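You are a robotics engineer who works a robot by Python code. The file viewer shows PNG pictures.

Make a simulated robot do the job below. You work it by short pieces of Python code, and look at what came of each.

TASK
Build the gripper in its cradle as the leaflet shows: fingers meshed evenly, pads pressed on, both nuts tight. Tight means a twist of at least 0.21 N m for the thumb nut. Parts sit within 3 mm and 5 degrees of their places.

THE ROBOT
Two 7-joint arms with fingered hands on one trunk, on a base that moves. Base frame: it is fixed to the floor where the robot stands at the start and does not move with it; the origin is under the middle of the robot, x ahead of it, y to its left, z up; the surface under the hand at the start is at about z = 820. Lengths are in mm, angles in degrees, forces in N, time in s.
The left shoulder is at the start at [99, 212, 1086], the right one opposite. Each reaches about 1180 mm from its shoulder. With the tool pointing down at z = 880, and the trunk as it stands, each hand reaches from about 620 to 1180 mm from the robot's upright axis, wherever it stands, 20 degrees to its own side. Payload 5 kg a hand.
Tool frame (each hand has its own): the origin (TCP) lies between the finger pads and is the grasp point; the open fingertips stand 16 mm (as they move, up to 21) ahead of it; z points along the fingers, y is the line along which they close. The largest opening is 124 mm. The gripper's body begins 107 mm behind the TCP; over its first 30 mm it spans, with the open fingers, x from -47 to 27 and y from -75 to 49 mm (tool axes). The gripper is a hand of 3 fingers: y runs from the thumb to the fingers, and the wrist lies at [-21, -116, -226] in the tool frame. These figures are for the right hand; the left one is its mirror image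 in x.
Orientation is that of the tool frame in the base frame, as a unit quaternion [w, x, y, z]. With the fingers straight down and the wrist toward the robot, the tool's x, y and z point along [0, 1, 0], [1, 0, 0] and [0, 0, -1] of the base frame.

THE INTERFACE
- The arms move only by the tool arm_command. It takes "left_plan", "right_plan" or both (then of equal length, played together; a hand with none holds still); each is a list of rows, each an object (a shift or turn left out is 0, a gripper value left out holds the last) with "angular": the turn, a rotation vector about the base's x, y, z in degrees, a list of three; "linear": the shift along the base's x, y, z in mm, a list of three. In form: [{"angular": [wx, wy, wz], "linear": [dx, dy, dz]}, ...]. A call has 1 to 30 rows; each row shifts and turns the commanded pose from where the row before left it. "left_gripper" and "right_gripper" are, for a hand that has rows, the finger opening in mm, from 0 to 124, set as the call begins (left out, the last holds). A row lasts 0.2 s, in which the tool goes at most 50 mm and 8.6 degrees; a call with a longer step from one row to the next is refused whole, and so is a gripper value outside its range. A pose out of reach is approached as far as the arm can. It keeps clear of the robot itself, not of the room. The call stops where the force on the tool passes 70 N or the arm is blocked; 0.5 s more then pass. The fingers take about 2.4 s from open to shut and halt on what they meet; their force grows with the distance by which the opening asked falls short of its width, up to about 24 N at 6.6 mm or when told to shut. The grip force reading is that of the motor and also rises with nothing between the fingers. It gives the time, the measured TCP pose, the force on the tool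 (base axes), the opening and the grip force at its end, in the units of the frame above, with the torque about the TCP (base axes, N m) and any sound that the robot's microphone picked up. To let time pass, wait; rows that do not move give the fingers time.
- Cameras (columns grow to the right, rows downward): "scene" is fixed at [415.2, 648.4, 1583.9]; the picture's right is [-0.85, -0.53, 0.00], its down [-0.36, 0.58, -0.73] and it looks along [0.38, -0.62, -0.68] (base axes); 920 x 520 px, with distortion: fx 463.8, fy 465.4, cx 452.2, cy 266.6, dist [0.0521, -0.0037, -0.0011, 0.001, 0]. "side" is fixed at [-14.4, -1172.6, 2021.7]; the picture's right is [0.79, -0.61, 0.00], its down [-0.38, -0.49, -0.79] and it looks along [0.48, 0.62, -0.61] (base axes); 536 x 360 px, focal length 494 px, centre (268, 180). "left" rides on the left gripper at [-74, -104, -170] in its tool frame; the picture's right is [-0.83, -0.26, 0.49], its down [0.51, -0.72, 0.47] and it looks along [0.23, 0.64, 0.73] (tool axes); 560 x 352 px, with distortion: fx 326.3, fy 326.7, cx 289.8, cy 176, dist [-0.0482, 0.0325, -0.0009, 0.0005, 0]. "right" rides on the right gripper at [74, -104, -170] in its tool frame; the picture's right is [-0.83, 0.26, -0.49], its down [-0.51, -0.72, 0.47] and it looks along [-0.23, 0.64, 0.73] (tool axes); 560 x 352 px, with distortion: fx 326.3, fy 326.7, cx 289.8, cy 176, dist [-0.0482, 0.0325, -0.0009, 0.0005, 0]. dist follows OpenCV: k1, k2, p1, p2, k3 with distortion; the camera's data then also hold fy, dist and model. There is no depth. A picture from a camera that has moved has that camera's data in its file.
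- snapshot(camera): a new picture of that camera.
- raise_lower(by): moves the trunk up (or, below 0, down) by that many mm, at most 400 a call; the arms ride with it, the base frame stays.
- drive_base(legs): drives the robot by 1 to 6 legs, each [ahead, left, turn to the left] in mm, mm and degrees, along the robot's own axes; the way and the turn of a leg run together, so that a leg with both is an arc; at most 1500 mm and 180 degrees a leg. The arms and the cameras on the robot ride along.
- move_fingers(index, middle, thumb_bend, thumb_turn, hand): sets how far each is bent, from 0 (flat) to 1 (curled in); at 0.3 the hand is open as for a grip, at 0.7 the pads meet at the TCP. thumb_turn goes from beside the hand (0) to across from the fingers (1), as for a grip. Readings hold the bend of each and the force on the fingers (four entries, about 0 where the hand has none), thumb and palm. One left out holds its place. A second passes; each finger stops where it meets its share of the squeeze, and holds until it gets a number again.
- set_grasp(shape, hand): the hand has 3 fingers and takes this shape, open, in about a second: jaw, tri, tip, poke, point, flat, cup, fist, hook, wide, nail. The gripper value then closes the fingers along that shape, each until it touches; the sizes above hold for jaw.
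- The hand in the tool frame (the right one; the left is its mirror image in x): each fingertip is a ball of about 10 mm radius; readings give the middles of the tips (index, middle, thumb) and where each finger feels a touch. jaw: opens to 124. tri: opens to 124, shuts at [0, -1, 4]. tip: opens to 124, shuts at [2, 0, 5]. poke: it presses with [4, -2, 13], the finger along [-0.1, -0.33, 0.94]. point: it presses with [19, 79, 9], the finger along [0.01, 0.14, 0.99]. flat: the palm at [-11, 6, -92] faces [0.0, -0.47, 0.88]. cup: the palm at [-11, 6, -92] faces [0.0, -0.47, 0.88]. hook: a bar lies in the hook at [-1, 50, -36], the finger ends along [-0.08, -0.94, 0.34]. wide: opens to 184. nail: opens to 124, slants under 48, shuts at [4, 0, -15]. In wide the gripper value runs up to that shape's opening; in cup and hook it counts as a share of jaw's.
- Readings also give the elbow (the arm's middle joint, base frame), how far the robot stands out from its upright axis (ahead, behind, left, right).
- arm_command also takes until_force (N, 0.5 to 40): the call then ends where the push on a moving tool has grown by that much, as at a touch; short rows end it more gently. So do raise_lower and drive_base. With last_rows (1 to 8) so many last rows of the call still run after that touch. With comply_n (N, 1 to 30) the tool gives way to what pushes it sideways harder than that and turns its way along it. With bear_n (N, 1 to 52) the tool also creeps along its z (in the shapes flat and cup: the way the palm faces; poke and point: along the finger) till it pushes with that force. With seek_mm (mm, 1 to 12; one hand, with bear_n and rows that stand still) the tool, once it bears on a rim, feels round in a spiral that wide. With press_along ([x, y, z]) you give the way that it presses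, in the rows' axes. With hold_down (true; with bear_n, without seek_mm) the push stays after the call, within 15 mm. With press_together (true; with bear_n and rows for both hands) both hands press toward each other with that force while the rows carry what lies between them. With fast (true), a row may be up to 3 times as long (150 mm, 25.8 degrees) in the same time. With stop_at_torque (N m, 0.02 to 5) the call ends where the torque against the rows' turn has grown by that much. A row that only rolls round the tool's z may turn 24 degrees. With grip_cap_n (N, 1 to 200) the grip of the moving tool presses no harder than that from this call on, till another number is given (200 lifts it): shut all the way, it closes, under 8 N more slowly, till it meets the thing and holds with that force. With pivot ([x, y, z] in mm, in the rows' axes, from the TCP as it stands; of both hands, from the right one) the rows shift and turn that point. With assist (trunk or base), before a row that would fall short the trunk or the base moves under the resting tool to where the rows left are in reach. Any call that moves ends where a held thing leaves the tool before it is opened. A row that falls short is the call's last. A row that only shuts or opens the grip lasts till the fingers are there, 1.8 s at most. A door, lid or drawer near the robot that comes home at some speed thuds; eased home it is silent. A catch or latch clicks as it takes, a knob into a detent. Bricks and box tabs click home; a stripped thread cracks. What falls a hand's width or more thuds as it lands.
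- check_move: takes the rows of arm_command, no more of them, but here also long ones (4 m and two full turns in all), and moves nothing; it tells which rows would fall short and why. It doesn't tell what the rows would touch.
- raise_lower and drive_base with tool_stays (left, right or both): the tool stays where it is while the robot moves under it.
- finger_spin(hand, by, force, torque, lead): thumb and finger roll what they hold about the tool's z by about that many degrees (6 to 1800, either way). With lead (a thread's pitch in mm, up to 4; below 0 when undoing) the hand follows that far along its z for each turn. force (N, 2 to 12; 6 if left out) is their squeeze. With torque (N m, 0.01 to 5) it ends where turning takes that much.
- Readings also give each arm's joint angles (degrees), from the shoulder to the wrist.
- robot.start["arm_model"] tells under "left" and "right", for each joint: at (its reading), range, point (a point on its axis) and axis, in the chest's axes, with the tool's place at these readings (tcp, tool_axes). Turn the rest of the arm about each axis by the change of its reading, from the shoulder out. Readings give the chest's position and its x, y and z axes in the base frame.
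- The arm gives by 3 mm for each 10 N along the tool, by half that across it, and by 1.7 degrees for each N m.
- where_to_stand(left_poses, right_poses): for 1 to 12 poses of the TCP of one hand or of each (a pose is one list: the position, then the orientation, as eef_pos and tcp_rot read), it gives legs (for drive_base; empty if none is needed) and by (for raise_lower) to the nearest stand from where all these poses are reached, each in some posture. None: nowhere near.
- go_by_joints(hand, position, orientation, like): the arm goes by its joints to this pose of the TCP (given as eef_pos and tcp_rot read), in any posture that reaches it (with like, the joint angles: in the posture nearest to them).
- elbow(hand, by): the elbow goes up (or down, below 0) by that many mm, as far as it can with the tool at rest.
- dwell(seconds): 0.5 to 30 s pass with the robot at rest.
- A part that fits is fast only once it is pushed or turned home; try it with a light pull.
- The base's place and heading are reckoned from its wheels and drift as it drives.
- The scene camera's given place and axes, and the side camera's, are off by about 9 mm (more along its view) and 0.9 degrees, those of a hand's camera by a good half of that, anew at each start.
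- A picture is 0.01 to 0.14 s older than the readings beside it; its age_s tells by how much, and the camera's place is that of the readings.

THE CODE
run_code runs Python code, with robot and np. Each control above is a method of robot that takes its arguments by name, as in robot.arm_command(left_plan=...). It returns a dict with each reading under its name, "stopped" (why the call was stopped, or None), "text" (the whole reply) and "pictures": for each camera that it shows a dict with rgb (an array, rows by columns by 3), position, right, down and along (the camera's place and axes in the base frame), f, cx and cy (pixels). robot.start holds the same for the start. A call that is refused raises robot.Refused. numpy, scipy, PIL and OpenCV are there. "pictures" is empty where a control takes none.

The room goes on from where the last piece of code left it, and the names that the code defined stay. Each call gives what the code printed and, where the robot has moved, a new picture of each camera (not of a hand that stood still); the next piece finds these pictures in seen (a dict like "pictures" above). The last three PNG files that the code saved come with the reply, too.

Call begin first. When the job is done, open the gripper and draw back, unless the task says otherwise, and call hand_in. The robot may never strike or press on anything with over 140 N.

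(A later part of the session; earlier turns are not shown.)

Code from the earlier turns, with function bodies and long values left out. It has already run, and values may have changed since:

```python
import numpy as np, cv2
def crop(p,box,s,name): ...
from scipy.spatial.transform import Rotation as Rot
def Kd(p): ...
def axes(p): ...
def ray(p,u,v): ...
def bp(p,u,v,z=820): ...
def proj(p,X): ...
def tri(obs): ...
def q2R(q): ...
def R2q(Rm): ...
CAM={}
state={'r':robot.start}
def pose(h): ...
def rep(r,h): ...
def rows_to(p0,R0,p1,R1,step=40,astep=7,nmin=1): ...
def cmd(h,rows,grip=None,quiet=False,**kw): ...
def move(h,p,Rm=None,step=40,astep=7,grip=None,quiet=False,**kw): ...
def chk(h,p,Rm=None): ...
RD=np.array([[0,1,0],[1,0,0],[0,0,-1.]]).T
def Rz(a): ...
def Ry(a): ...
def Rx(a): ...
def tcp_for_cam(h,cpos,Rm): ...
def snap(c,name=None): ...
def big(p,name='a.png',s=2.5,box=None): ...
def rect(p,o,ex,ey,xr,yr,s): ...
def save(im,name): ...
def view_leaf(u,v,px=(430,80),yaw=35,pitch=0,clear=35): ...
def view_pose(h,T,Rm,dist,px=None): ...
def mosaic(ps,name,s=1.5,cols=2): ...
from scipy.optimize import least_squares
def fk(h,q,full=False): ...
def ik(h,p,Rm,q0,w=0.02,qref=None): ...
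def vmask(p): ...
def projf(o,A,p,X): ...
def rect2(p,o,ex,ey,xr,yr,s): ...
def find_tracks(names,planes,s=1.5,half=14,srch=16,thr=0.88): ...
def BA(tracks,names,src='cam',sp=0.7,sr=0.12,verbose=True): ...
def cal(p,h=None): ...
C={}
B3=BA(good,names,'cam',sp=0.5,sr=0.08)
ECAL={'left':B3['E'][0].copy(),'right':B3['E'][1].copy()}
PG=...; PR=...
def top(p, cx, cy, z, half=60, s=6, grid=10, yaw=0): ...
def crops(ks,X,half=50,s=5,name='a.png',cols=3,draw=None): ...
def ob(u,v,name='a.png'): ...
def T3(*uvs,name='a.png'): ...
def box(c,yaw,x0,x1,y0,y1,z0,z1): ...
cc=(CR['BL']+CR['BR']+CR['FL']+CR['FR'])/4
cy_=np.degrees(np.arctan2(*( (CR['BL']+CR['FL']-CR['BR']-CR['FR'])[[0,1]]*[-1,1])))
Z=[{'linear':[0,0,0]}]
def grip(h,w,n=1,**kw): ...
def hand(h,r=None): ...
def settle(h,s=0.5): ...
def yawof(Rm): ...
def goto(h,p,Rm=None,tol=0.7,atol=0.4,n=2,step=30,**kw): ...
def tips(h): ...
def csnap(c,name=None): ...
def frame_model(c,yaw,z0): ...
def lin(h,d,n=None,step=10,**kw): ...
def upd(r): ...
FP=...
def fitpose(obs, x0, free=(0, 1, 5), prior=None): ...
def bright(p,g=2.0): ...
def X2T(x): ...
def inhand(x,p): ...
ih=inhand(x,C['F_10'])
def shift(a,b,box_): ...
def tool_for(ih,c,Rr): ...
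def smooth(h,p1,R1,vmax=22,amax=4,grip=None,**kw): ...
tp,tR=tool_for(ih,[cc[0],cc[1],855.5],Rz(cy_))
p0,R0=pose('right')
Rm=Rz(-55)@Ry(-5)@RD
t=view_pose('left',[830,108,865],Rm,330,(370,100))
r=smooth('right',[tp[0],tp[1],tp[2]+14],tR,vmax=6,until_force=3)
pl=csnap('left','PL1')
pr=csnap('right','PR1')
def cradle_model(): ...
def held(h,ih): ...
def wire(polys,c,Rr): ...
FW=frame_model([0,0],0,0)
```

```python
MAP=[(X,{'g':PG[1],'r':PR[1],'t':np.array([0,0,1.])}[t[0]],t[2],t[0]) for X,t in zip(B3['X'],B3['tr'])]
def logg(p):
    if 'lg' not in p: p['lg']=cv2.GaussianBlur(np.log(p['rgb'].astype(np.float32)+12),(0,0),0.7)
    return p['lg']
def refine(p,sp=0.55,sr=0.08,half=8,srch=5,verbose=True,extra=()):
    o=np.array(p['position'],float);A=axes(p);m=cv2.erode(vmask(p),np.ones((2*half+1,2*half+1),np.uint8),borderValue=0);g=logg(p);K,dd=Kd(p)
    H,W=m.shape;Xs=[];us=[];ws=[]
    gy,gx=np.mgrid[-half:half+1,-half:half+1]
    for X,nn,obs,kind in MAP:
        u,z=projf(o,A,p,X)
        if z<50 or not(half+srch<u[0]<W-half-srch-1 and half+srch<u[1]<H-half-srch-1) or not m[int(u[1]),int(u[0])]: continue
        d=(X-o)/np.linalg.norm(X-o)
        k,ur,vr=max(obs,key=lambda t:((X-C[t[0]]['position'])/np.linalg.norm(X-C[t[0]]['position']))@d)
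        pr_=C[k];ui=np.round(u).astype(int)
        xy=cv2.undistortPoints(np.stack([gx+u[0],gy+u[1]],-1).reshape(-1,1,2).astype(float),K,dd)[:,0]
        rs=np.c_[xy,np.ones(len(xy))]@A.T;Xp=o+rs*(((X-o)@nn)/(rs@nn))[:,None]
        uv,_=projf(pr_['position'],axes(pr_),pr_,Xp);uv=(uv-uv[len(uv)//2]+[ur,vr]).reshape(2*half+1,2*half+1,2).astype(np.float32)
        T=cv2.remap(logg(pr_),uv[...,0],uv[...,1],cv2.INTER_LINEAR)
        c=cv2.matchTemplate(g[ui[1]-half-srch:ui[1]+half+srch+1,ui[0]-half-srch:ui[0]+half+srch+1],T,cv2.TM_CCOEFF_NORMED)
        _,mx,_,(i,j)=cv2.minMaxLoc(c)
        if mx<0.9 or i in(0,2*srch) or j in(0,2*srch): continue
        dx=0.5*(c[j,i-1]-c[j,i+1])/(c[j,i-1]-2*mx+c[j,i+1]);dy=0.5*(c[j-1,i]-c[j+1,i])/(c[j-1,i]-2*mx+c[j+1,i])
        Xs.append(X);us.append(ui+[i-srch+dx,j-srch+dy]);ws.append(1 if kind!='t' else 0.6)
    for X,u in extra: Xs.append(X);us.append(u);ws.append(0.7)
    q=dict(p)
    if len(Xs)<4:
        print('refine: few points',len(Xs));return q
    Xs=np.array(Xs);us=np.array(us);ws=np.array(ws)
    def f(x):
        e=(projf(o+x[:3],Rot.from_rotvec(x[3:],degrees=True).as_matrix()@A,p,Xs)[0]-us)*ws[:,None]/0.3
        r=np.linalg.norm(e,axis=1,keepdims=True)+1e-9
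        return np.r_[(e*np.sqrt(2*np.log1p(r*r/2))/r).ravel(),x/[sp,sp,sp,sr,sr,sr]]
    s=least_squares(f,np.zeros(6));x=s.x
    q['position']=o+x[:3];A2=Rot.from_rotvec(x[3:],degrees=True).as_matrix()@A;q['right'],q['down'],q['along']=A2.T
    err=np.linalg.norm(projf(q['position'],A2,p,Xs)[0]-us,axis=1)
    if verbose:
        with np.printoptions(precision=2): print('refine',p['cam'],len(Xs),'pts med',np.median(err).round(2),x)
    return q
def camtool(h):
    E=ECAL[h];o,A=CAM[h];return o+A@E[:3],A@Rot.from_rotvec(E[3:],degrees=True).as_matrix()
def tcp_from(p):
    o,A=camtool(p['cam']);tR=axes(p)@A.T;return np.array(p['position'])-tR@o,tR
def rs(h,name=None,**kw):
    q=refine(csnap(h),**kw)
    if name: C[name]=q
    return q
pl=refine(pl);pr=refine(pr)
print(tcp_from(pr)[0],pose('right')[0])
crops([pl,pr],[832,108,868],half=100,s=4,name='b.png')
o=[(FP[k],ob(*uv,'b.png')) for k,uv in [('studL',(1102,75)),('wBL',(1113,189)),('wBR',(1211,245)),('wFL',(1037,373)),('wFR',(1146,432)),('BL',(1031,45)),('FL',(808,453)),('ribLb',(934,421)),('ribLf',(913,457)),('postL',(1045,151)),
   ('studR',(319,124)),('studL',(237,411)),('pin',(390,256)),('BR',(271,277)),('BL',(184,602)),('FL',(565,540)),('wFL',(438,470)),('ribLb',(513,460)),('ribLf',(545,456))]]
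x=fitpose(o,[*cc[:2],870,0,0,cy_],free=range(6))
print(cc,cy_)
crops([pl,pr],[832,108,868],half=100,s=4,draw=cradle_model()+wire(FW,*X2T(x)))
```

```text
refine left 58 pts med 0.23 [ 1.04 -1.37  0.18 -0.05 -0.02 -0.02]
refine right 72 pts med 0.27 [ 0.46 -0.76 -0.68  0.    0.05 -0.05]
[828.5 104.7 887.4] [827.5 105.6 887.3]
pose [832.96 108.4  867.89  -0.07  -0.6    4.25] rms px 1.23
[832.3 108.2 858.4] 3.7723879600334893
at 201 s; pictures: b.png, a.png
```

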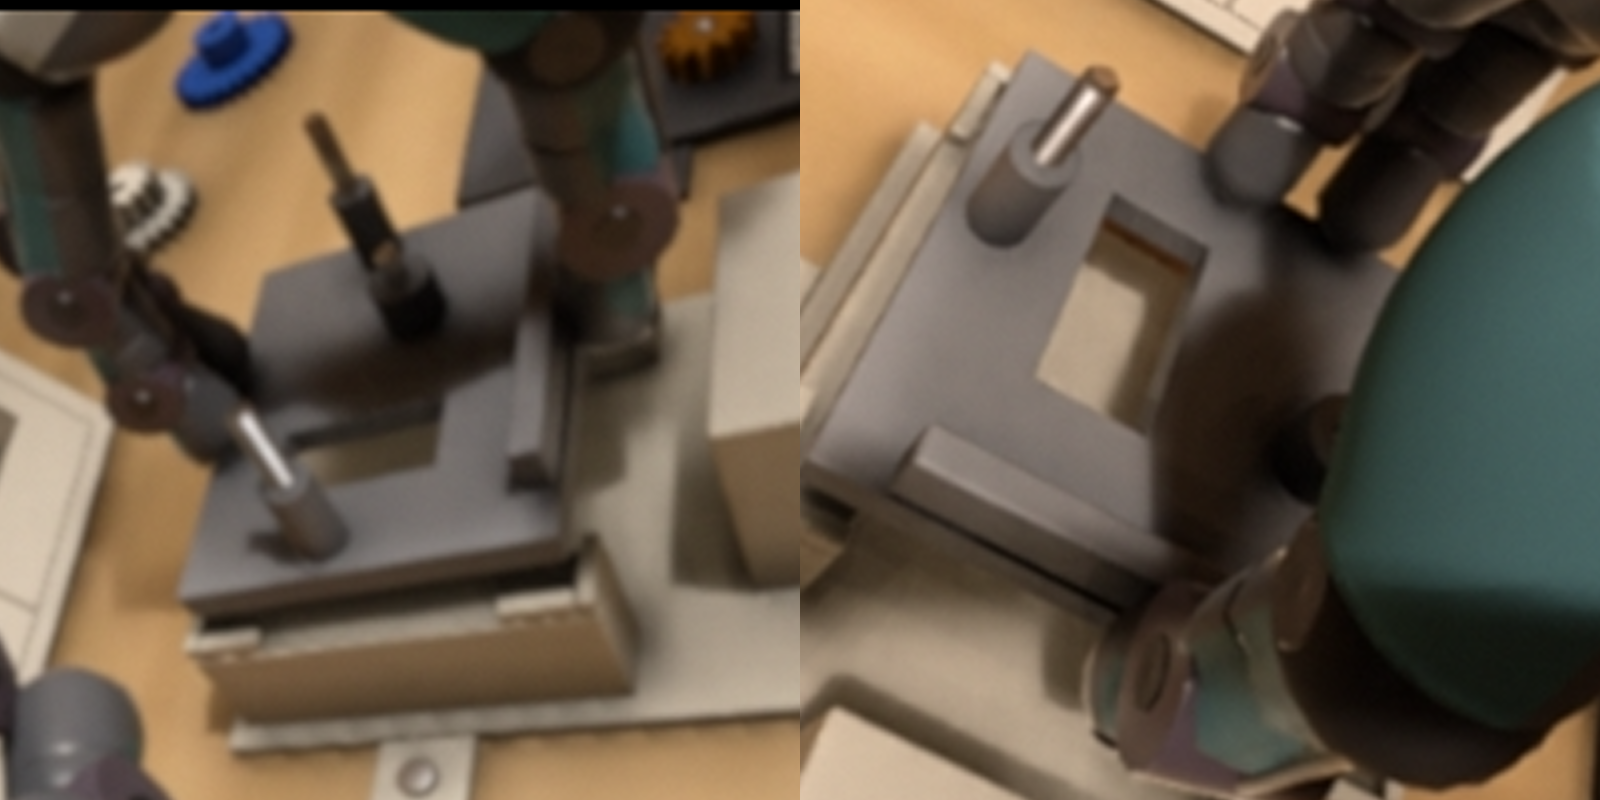

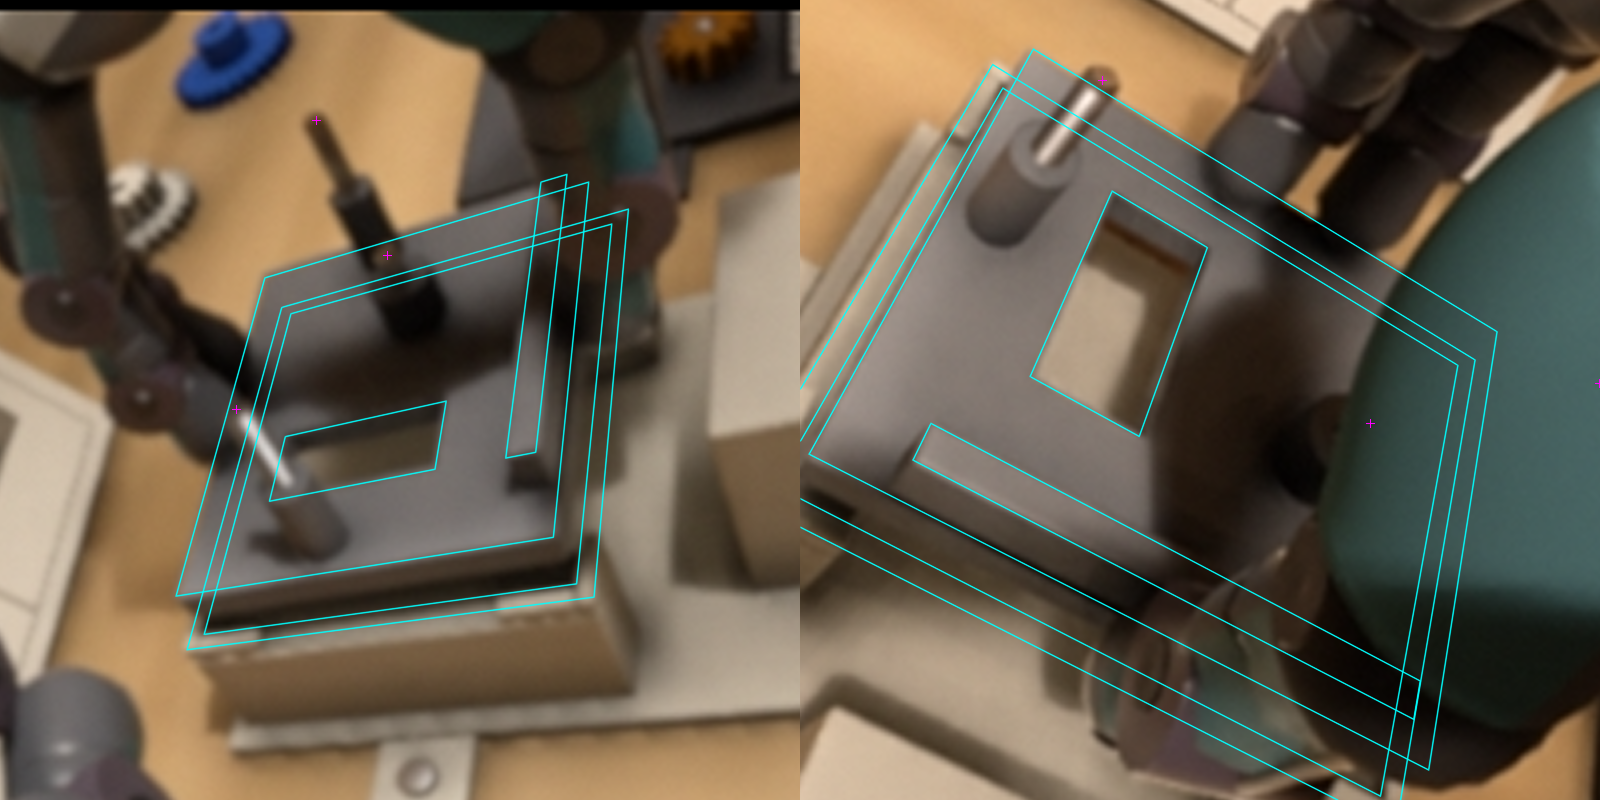

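```python
o=[(FP[k],ob(*uv,'b.png')) for k,uv in [('studL',(1102,79)),('wBL',(1113,193)),('wBR',(1211,249)),('wFL',(1037,377)),('wFR',(1146,436)),('BL',(1031,49)),('FL',(808,457)),('ribLb',(934,425)),('ribLf',(913,461)),('postL',(1045,155)),
   ('studR',(315,120)),('studL',(233,407)),('pin',(386,252)),('BR',(267,273)),('BL',(180,598)),('FL',(560,536)),('wFL',(434,466)),('ribLb',(509,456)),('ribLf',(541,452))]]
x=fitpose(o,[*cc[:2],870,0,0,cy_],free=range(6))
def inhand2(x,p):
    tp,tR=tcp_from(p);c,Rr=X2T(x);return tR.T@(c-tp),tR.T@Rr
ih=inhand2(x,pr)
c,Rr=X2T(x)
d=np.array([cc[0]-c[0],cc[1]-c[1],-6]);rv=Rot.from_matrix(Rz(cy_)@Rr.T).as_rotvec(degrees=True)
print(d,rv)
r=cmd('right',[{'linear':(d/3).tolist(),'angular':(rv/3).tolist()}]*3+Z,pivot=(c-pose('right')[0]).tolist())
settle('right');pr=rs('right');tp_,tR_=tcp_from(pr);print(tp_+tR_@ih[0],Rot.from_matrix(tR_@ih[1]).as_rotvec(degrees=True))
```

```text
pose [832.68 107.98 868.46  -0.51  -0.37   4.31] rms px 0.71
[-0.4  0.2 -6. ] [ 0.5  0.4 -0.5]
t 202.2 stop None pos [827.9 104.8 882.6] F [-0.2 -0.5 -1.8] T [0.0, 0.0, -0.05] w 74.5 gf 11.0 
refine right 68 pts med 0.26 [ 0.28 -0.11 -0.38  0.04  0.03  0.03]
[831.6 107.9 862.5] [-0.1 -0.2  3.8]
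at 203 s; pictures: scene, right, side
```

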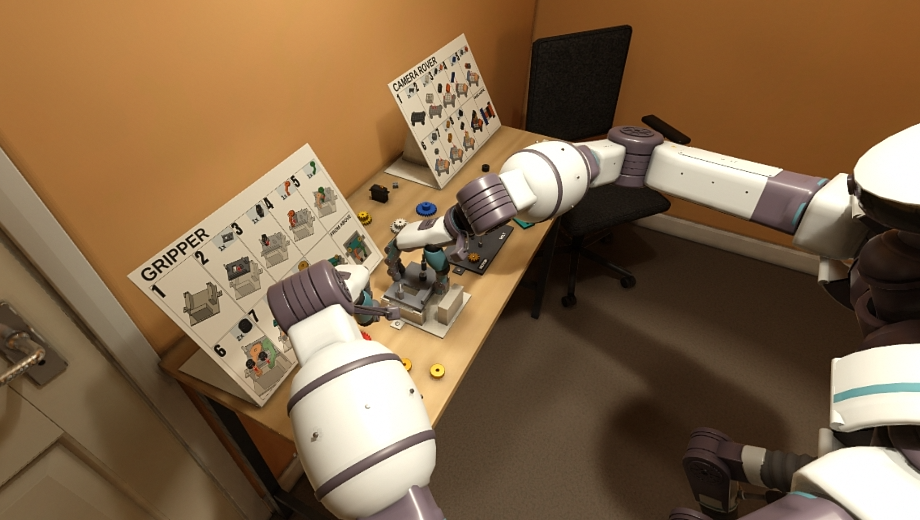

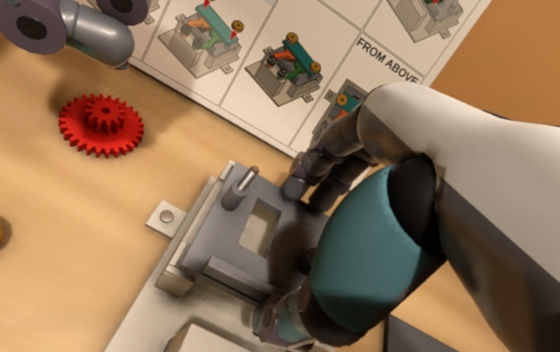

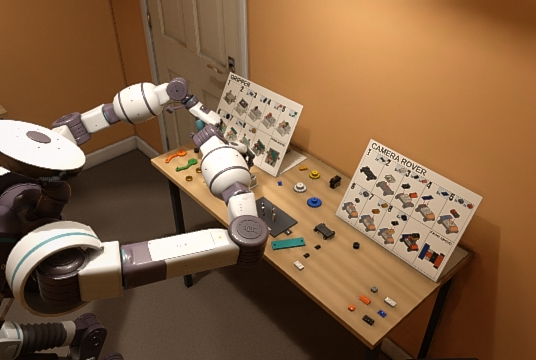

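```python
r=cmd('right',[{'linear':[0.6,0.2,-1]}]+[{'linear':[0,0,-1]}]*11,until_force=3);hand('right')
settle('right');pr=rs('right');tp_,tR_=tcp_from(pr);print(tp_+tR_@ih[0],Rot.from_matrix(tR_@ih[1]).as_rotvec(degrees=True),state['r']['right_force'])
pl=rs('left')
crops([pl,pr],[832,108,862],half=100,s=4)
```

```text
t 204.3 stop stopped in row 6 (right hand): the force on the tool changed by as much as was asked; the commanded pose now lies on the row's line, as far along as the tool got pos [828.2 105.3 877.5] F [-0.9 -0.7 -0.1] T [0.04, -0.01, 0.05] w 73.1 gf 10.9 
tri w 73.1 gf 10.9 tips [[10.5, 42.2, 4.0], [-13.0, 49.3, 4.8], [0.6, -46.7, 3.4]] ff [1.8, 8.6, 0.0, 0.0, 9.6, 0.0] bend [0.49, 0.44, 0.46, 0.99] {'right_touch': [[9.3, 45.1, 16.4], [-7.0, 47.6, 15.6], [0.8, -38.8, 5.0]]}
refine right 69 pts med 0.3 [ 0.32  0.01 -0.5   0.03  0.02  0.03]
[832.2 108.5 859.5] [-0.1 -0.1  3.8] [-1.5, -0.7, -0.3]
refine left 55 pts med 0.23 [ 1.02 -1.42  0.15 -0.05 -0.02 -0.01]
at 205 s; pictures: scene, right, side, a.png
```

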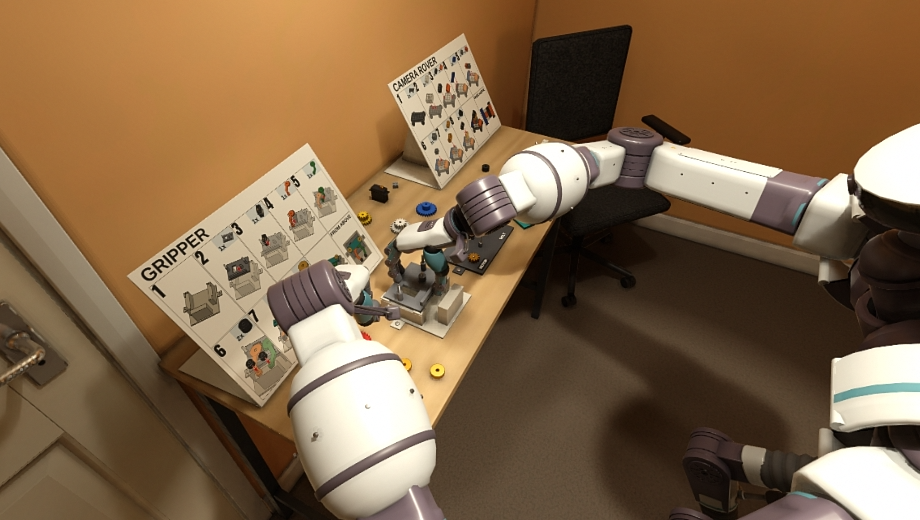

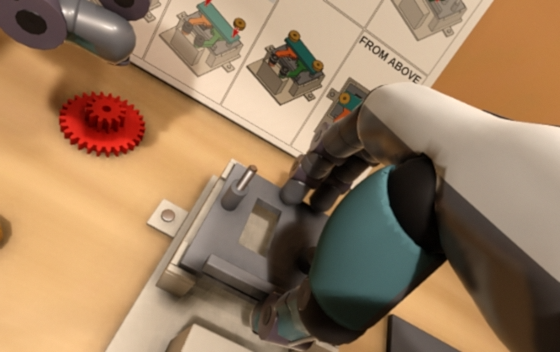

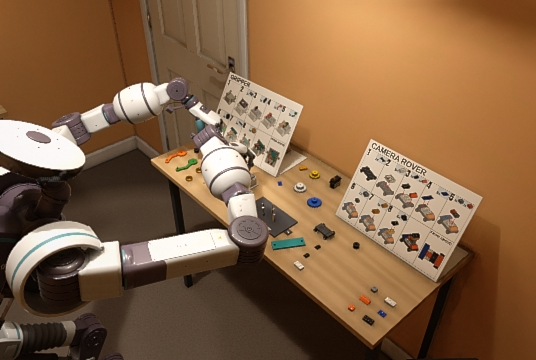

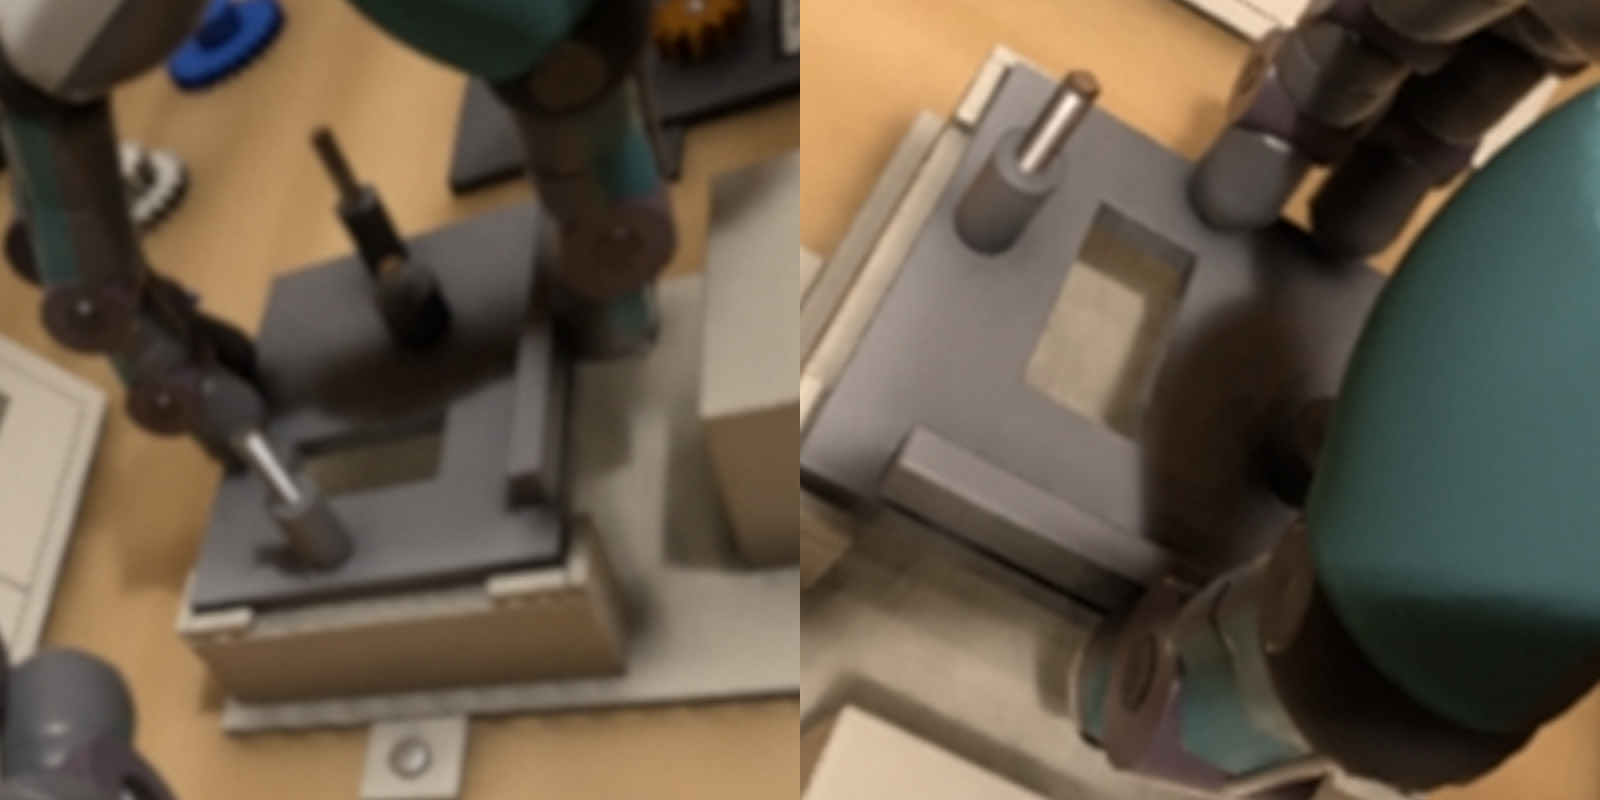

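```python
o=[(FP[k],ob(*uv)) for k,uv in [('studL',(1081,85)),('wBL',(1104,201)),('wBR',(1198,255)),('wFL',(1025,379)),('wFR',(1133,440)),('BL',(1011,65)),('ribLb',(919,425)),('ribLf',(897,461)),('postL',(1030,163)),
   ('studR',(322,134)),('studL',(242,432)),('pin',(391,267)),('BR',(274,278)),('BL',(192,607)),('FL',(558,551)),('wFL',(439,478)),('ribLb',(510,476)),('ribLf',(541,471))]]
x=fitpose(o,[*cc[:2],858,0,0,cy_],free=range(6))
c,Rr=X2T(x)
def tocr(X): return Rz(-cy_)@(np.array(X)-[cc[0],cc[1],0])
for k in ['FL','BL','BR','FR']: print(k,tocr(c+Rr@(np.array(FP[k])-[0,0,6])))
```

```text
pose [833.11 108.24 858.76  -1.83   0.53   3.48] rms px 0.84
FL [-42.9  55.2 857.5]
BL [ 45.1  54.7 856.5]
BR [ 44.6 -55.2 860. ]
FR [-43.4 -54.7 861. ]
at 205 s; pictures: none, as the robot has not moved
```

```python
r=cmd('right',Z*2+[{'linear':[-0.3,0.4,0]}]*3+Z*4,bear_n=3);hand('right')
pr=rs('right');pl=rs('left');print(tcp_from(pr)[0])
crops([pl,pr],[832,108,862],half=100,s=4)
```

```text
t 206.8 stop None pos [824.4 107.  878.5] F [-8.6 -1.2  0.8] T [-0.01, 0.02, 0.02] w 59.2 gf 11.1 
tri w 59.2 gf 11.1 tips [[11.7, 37.4, 4.6], [-13.3, 35.6, 4.1], [-0.8, -45.1, 3.5]] ff [0.1, 1.3, 0.0, 0.0, 9.2, 0.0] bend [0.53, 0.53, 0.49, 1.0] {'right_touch': [None, [-18.7, 34.3, 15.0], [-0.7, -36.4, 6.0]]}
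refine right 70 pts med 0.26 [ 0.36  0.41 -0.66  0.02  0.03  0.06]
refine left 55 pts med 0.22 [ 0.59 -0.75  0.86 -0.13 -0.04 -0.02]
[824.6 105.8 877.8]
at 207 s; pictures: scene, right, side, a.png
```

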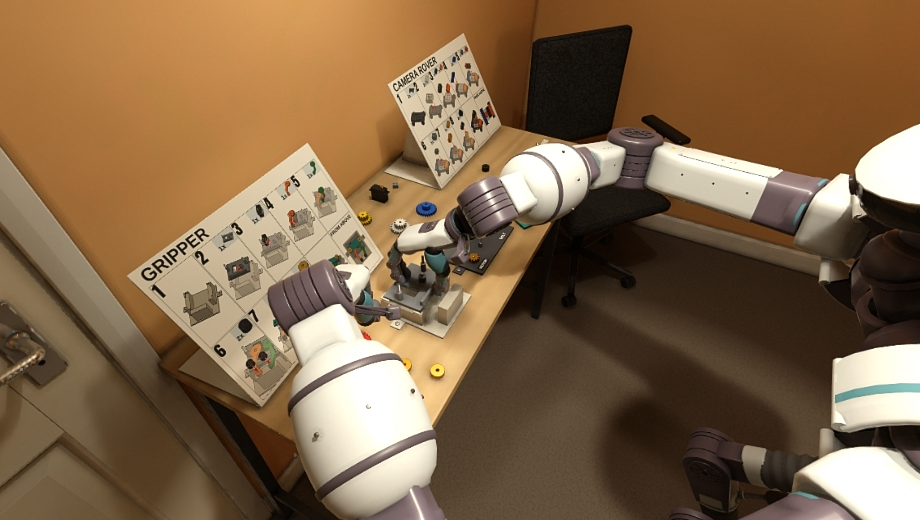

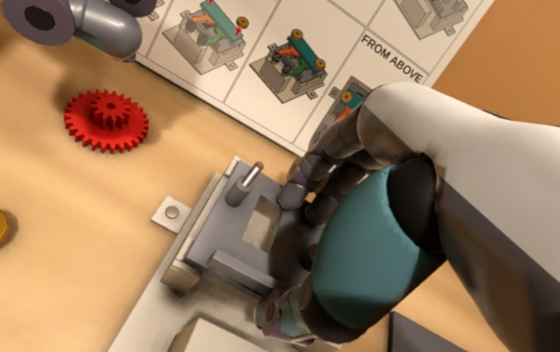

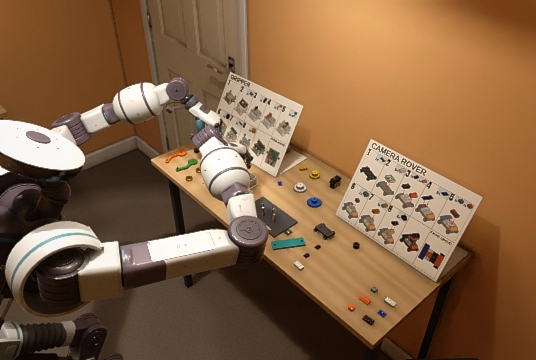

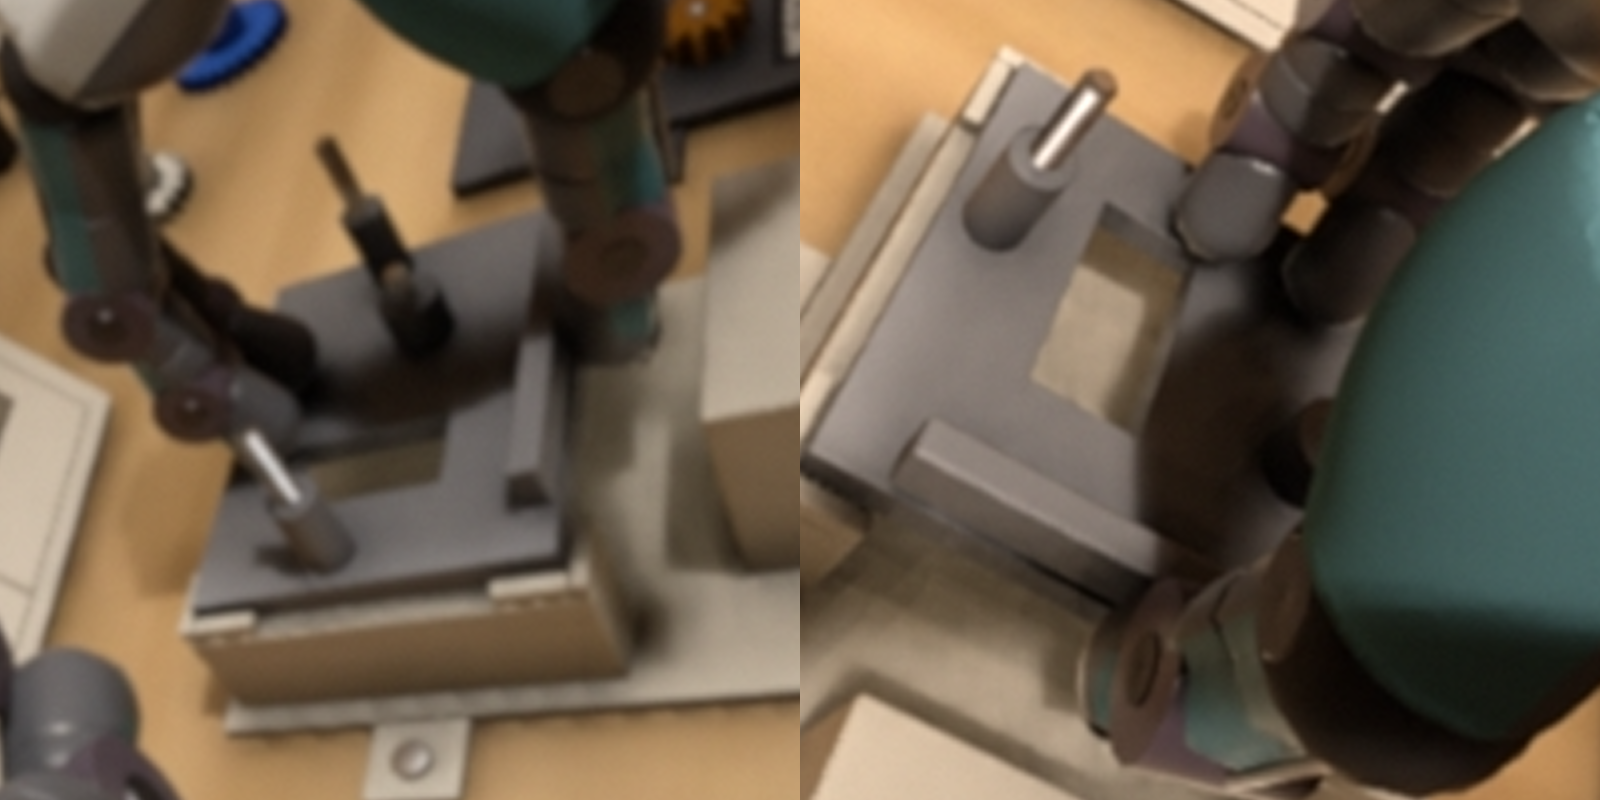

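```python
r=grip('right',78,n=3);rep(r,'right');hand('right')
r=lin('right',[0,0,60],step=6,until_force=4)
move('right',[800,20,960],RD,step=25,grip=100);settle('right')
pr=rs('right','FS_r');pl=rs('left','FS_l')
crops([pl,pr],[832,108,862],half=100,s=4)
```

```text
t 209.0 stop None pos [825.9 106.2 877.4] F [ 1.2 -0.4 -0.2] T [0.0, -0.02, -0.03] w 80.6 gf 0.1 
tri w 80.6 gf 0.1 tips [[11.5, 48.5, 5.0], [-12.9, 50.3, 4.9], [0.1, -50.0, 5.0]] ff [0.0, 1.3, 0.1, 0.1, 0.0, 0.0] bend [0.45, 0.44, 0.44, 0.99] {'right_touch': [None, [-7.2, 49.2, 15.9], None]}
t 211.8 stop None pos [827.6 106.6 935.3] F [ 0.2 -0.8  0.6] T [0.0, -0.03, -0.01] w 79.6 gf 0.0 
t 213.6 stop None pos [800.7  19.7 962. ] F [0.  0.4 0.5] T [-0.01, -0.01, -0.01] w 102.9 gf 0.0 
refine right 118 pts med 0.24 [ 0.26 -0.13 -0.29 -0.04 -0.01 -0.07]
refine left 69 pts med 0.26 [ 0.86 -0.55 -0.03  0.02 -0.04  0.07]
at 214 s; pictures: scene, right, side, a.png
```

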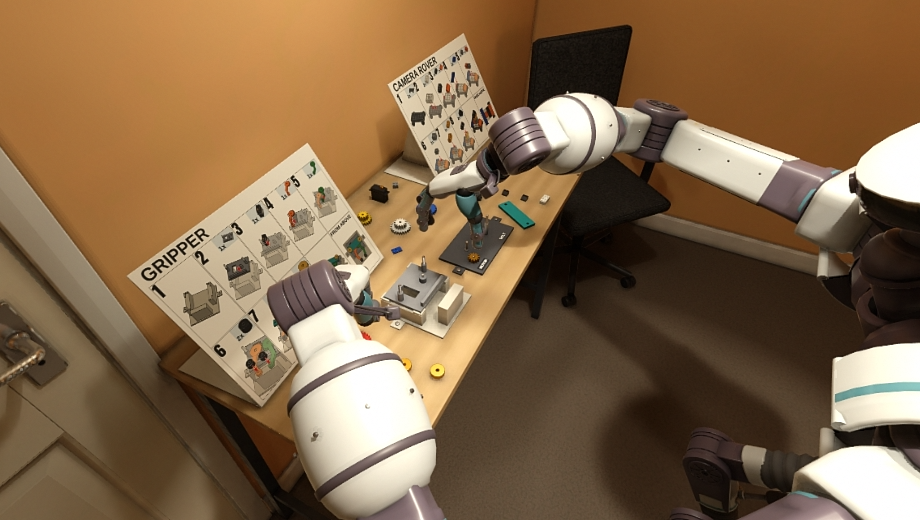

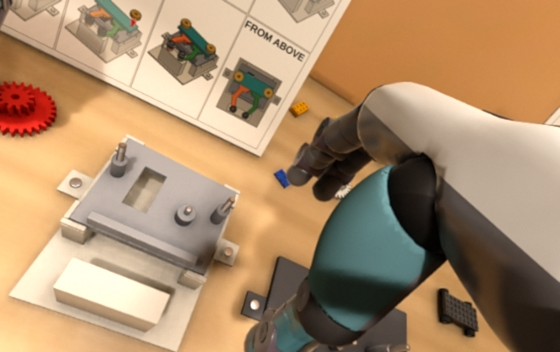

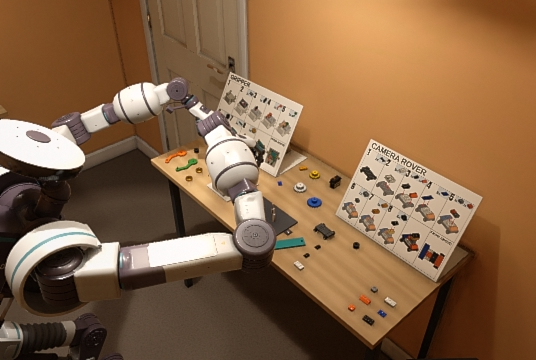

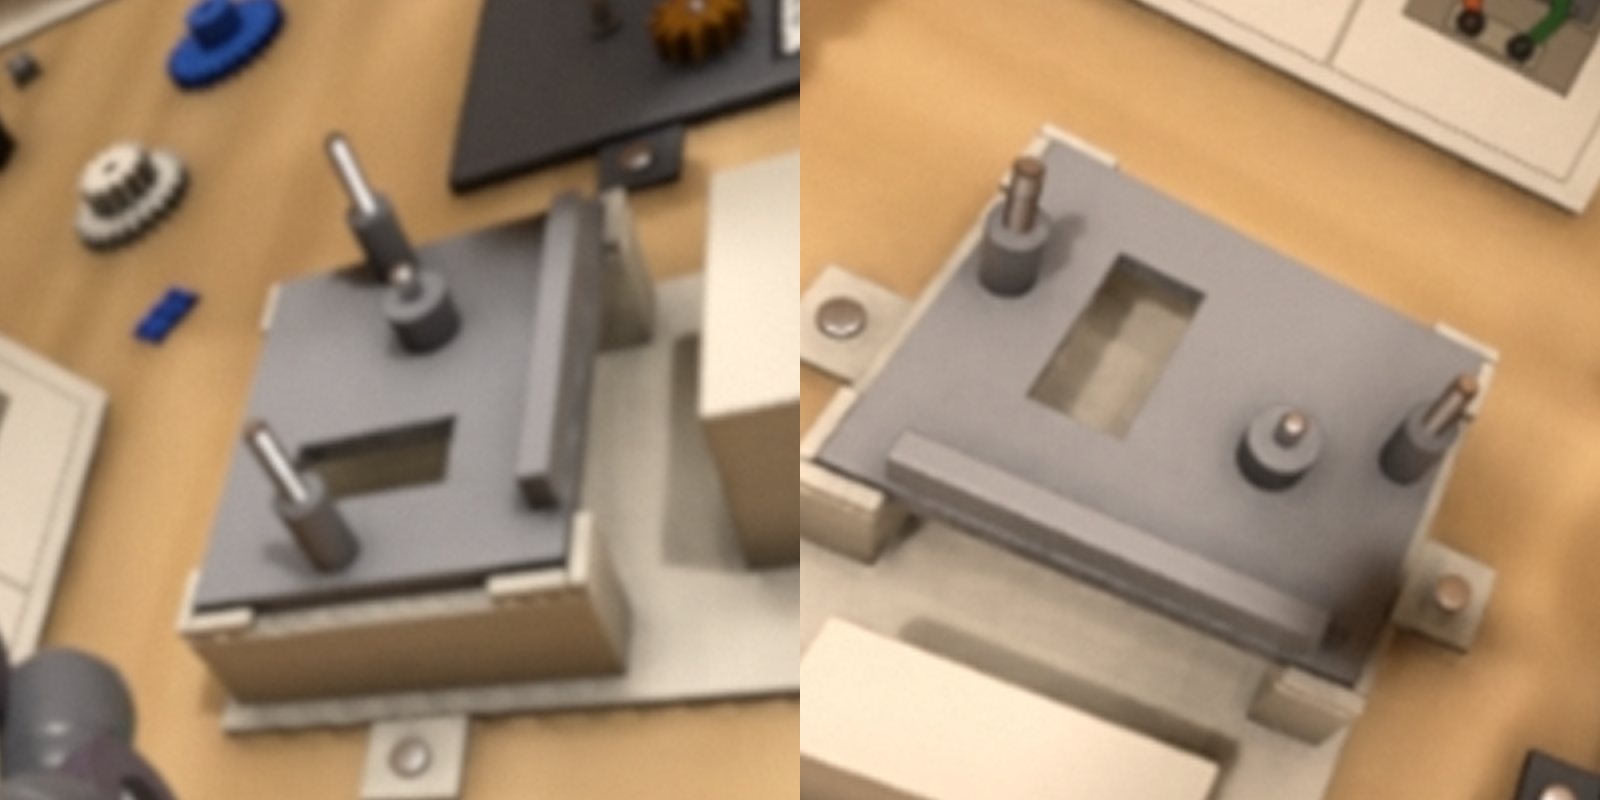

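```python
FP.update(postR=(7.2,-47,25),ribRb=(-37,-43,18),ribRf=(-43,-43,18))
o=[(FP[k],ob(*uv)) for k,uv in [('studL',(1028,167)),('studR',(1468,384)),('pin',(1294,420)),('wBL',(1120,252)),('wBR',(1207,292)),('wFL',(1027,395)),('wFR',(1122,440)),('BL',(1050,140)),('BR',(1486,360)),('FL',(814,458)),('FR',(1358,680)),('ribLb',(905,429)),('ribLf',(887,455)),
   ('studR',(334,141)),('studL',(256,429)),('pin',(402,273)),('BR',(279,286)),('BL',(194,608)),('FL',(565,557)),('wFL',(446,478)),('wFR',(458,414)),('wBR',(300,444)),('ribLb',(518,478)),('ribLf',(549,474))]]
x=fitpose(o,[*cc[:2],858,0,0,cy_],free=range(6))
c,Rr=X2T(x)
for k in ['FL','BL','BR','FR']: print(k,tocr(c+Rr@(np.array(FP[k])-[0,0,6])))
crops([pl,pr],[832,108,862],half=100,s=4,draw=wire(FW,c,Rr))
```

```text
pose [831.88 108.59 856.71  -0.33  -0.22   3.6 ] rms px 0.74
FL [-44.2  55.5 856.2]
BL [ 43.8  55.3 856.5]
BR [ 43.5 -54.7 857.2]
FR [-44.5 -54.5 856.9]
at 214 s; pictures: a.png
```

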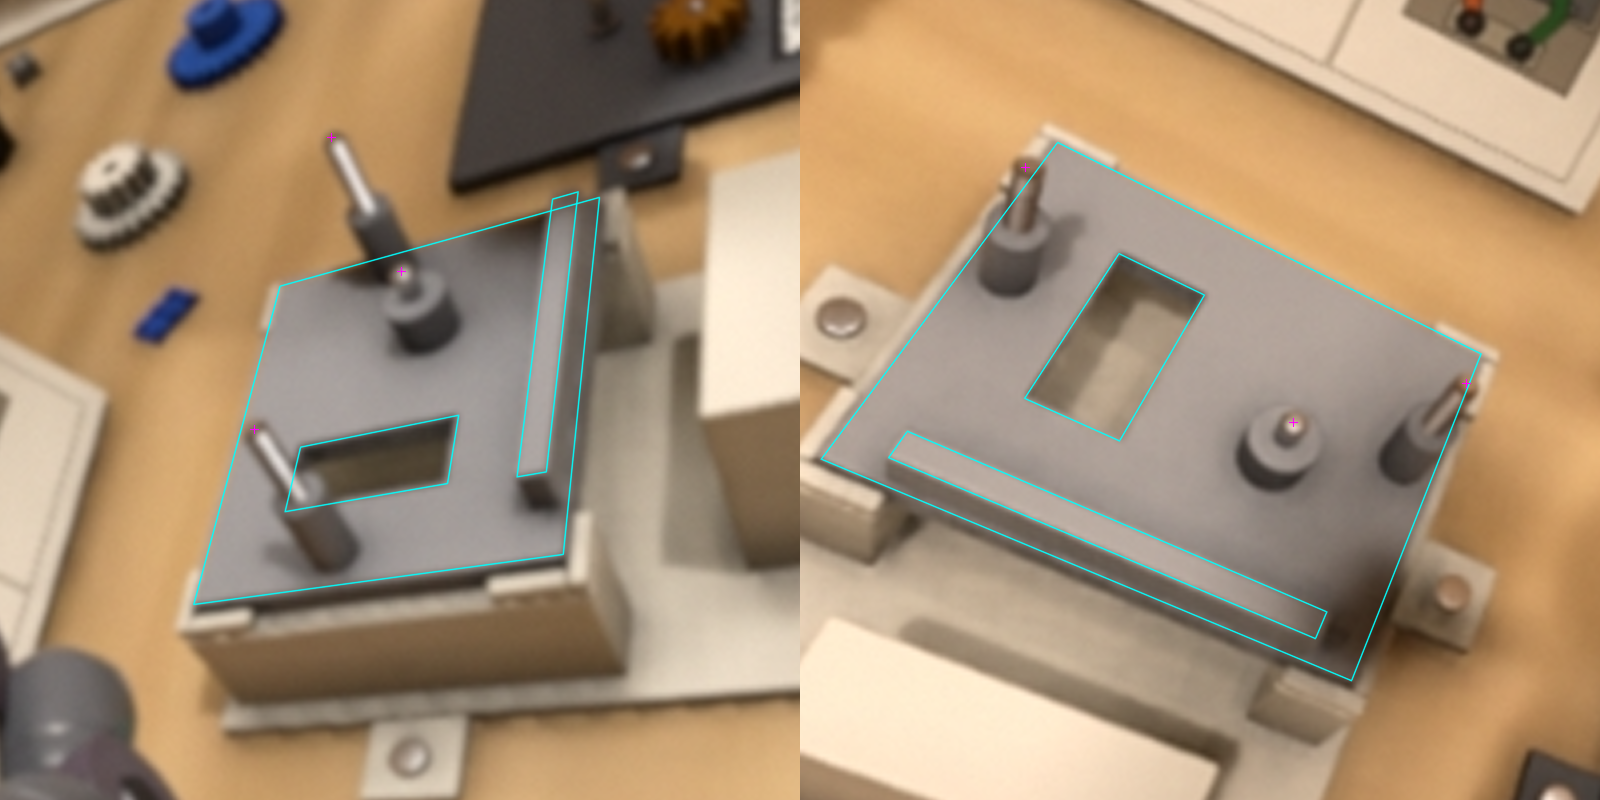

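```python
FRAME=np.array([x[0],x[1],856.5,0,0,3.65])
upd(robot.set_grasp(shape='nail',hand='right'))
move('right',[935,-50,930],RD,step=30,grip=46)
settle('right');hand('right')
pr=rs('right','SV2')
ims=[top(q,1140,-140,820.5,half=(90,130),s=3,grid=20) for q in (C['SV0'],C['SV1'],pr,C['R1'])]
mosaic(ims,'a.png',1,2)
```

```text
t 217.4 stop None pos [935.4 -49.3 927.7] F [0.3 0.5 0.2] T [0.03, 0.01, -0.01] w 46.5 gf 0.0 
nail w 46.5 gf 0.1 tips [[2.6, 32.3, -15.1], [-13.4, -3.6, -56.5], [2.8, -33.3, -17.7]] ff [0.0, 0.0, 0.1, 0.0, 0.0, 0.0] bend [0.65, 0.93, 0.46, 1.0] {}
refine right 82 pts med 0.35 [-0.69  0.02 -0.67 -0.03  0.   -0.04]
at 218 s; pictures: scene, right, side, a.png
```

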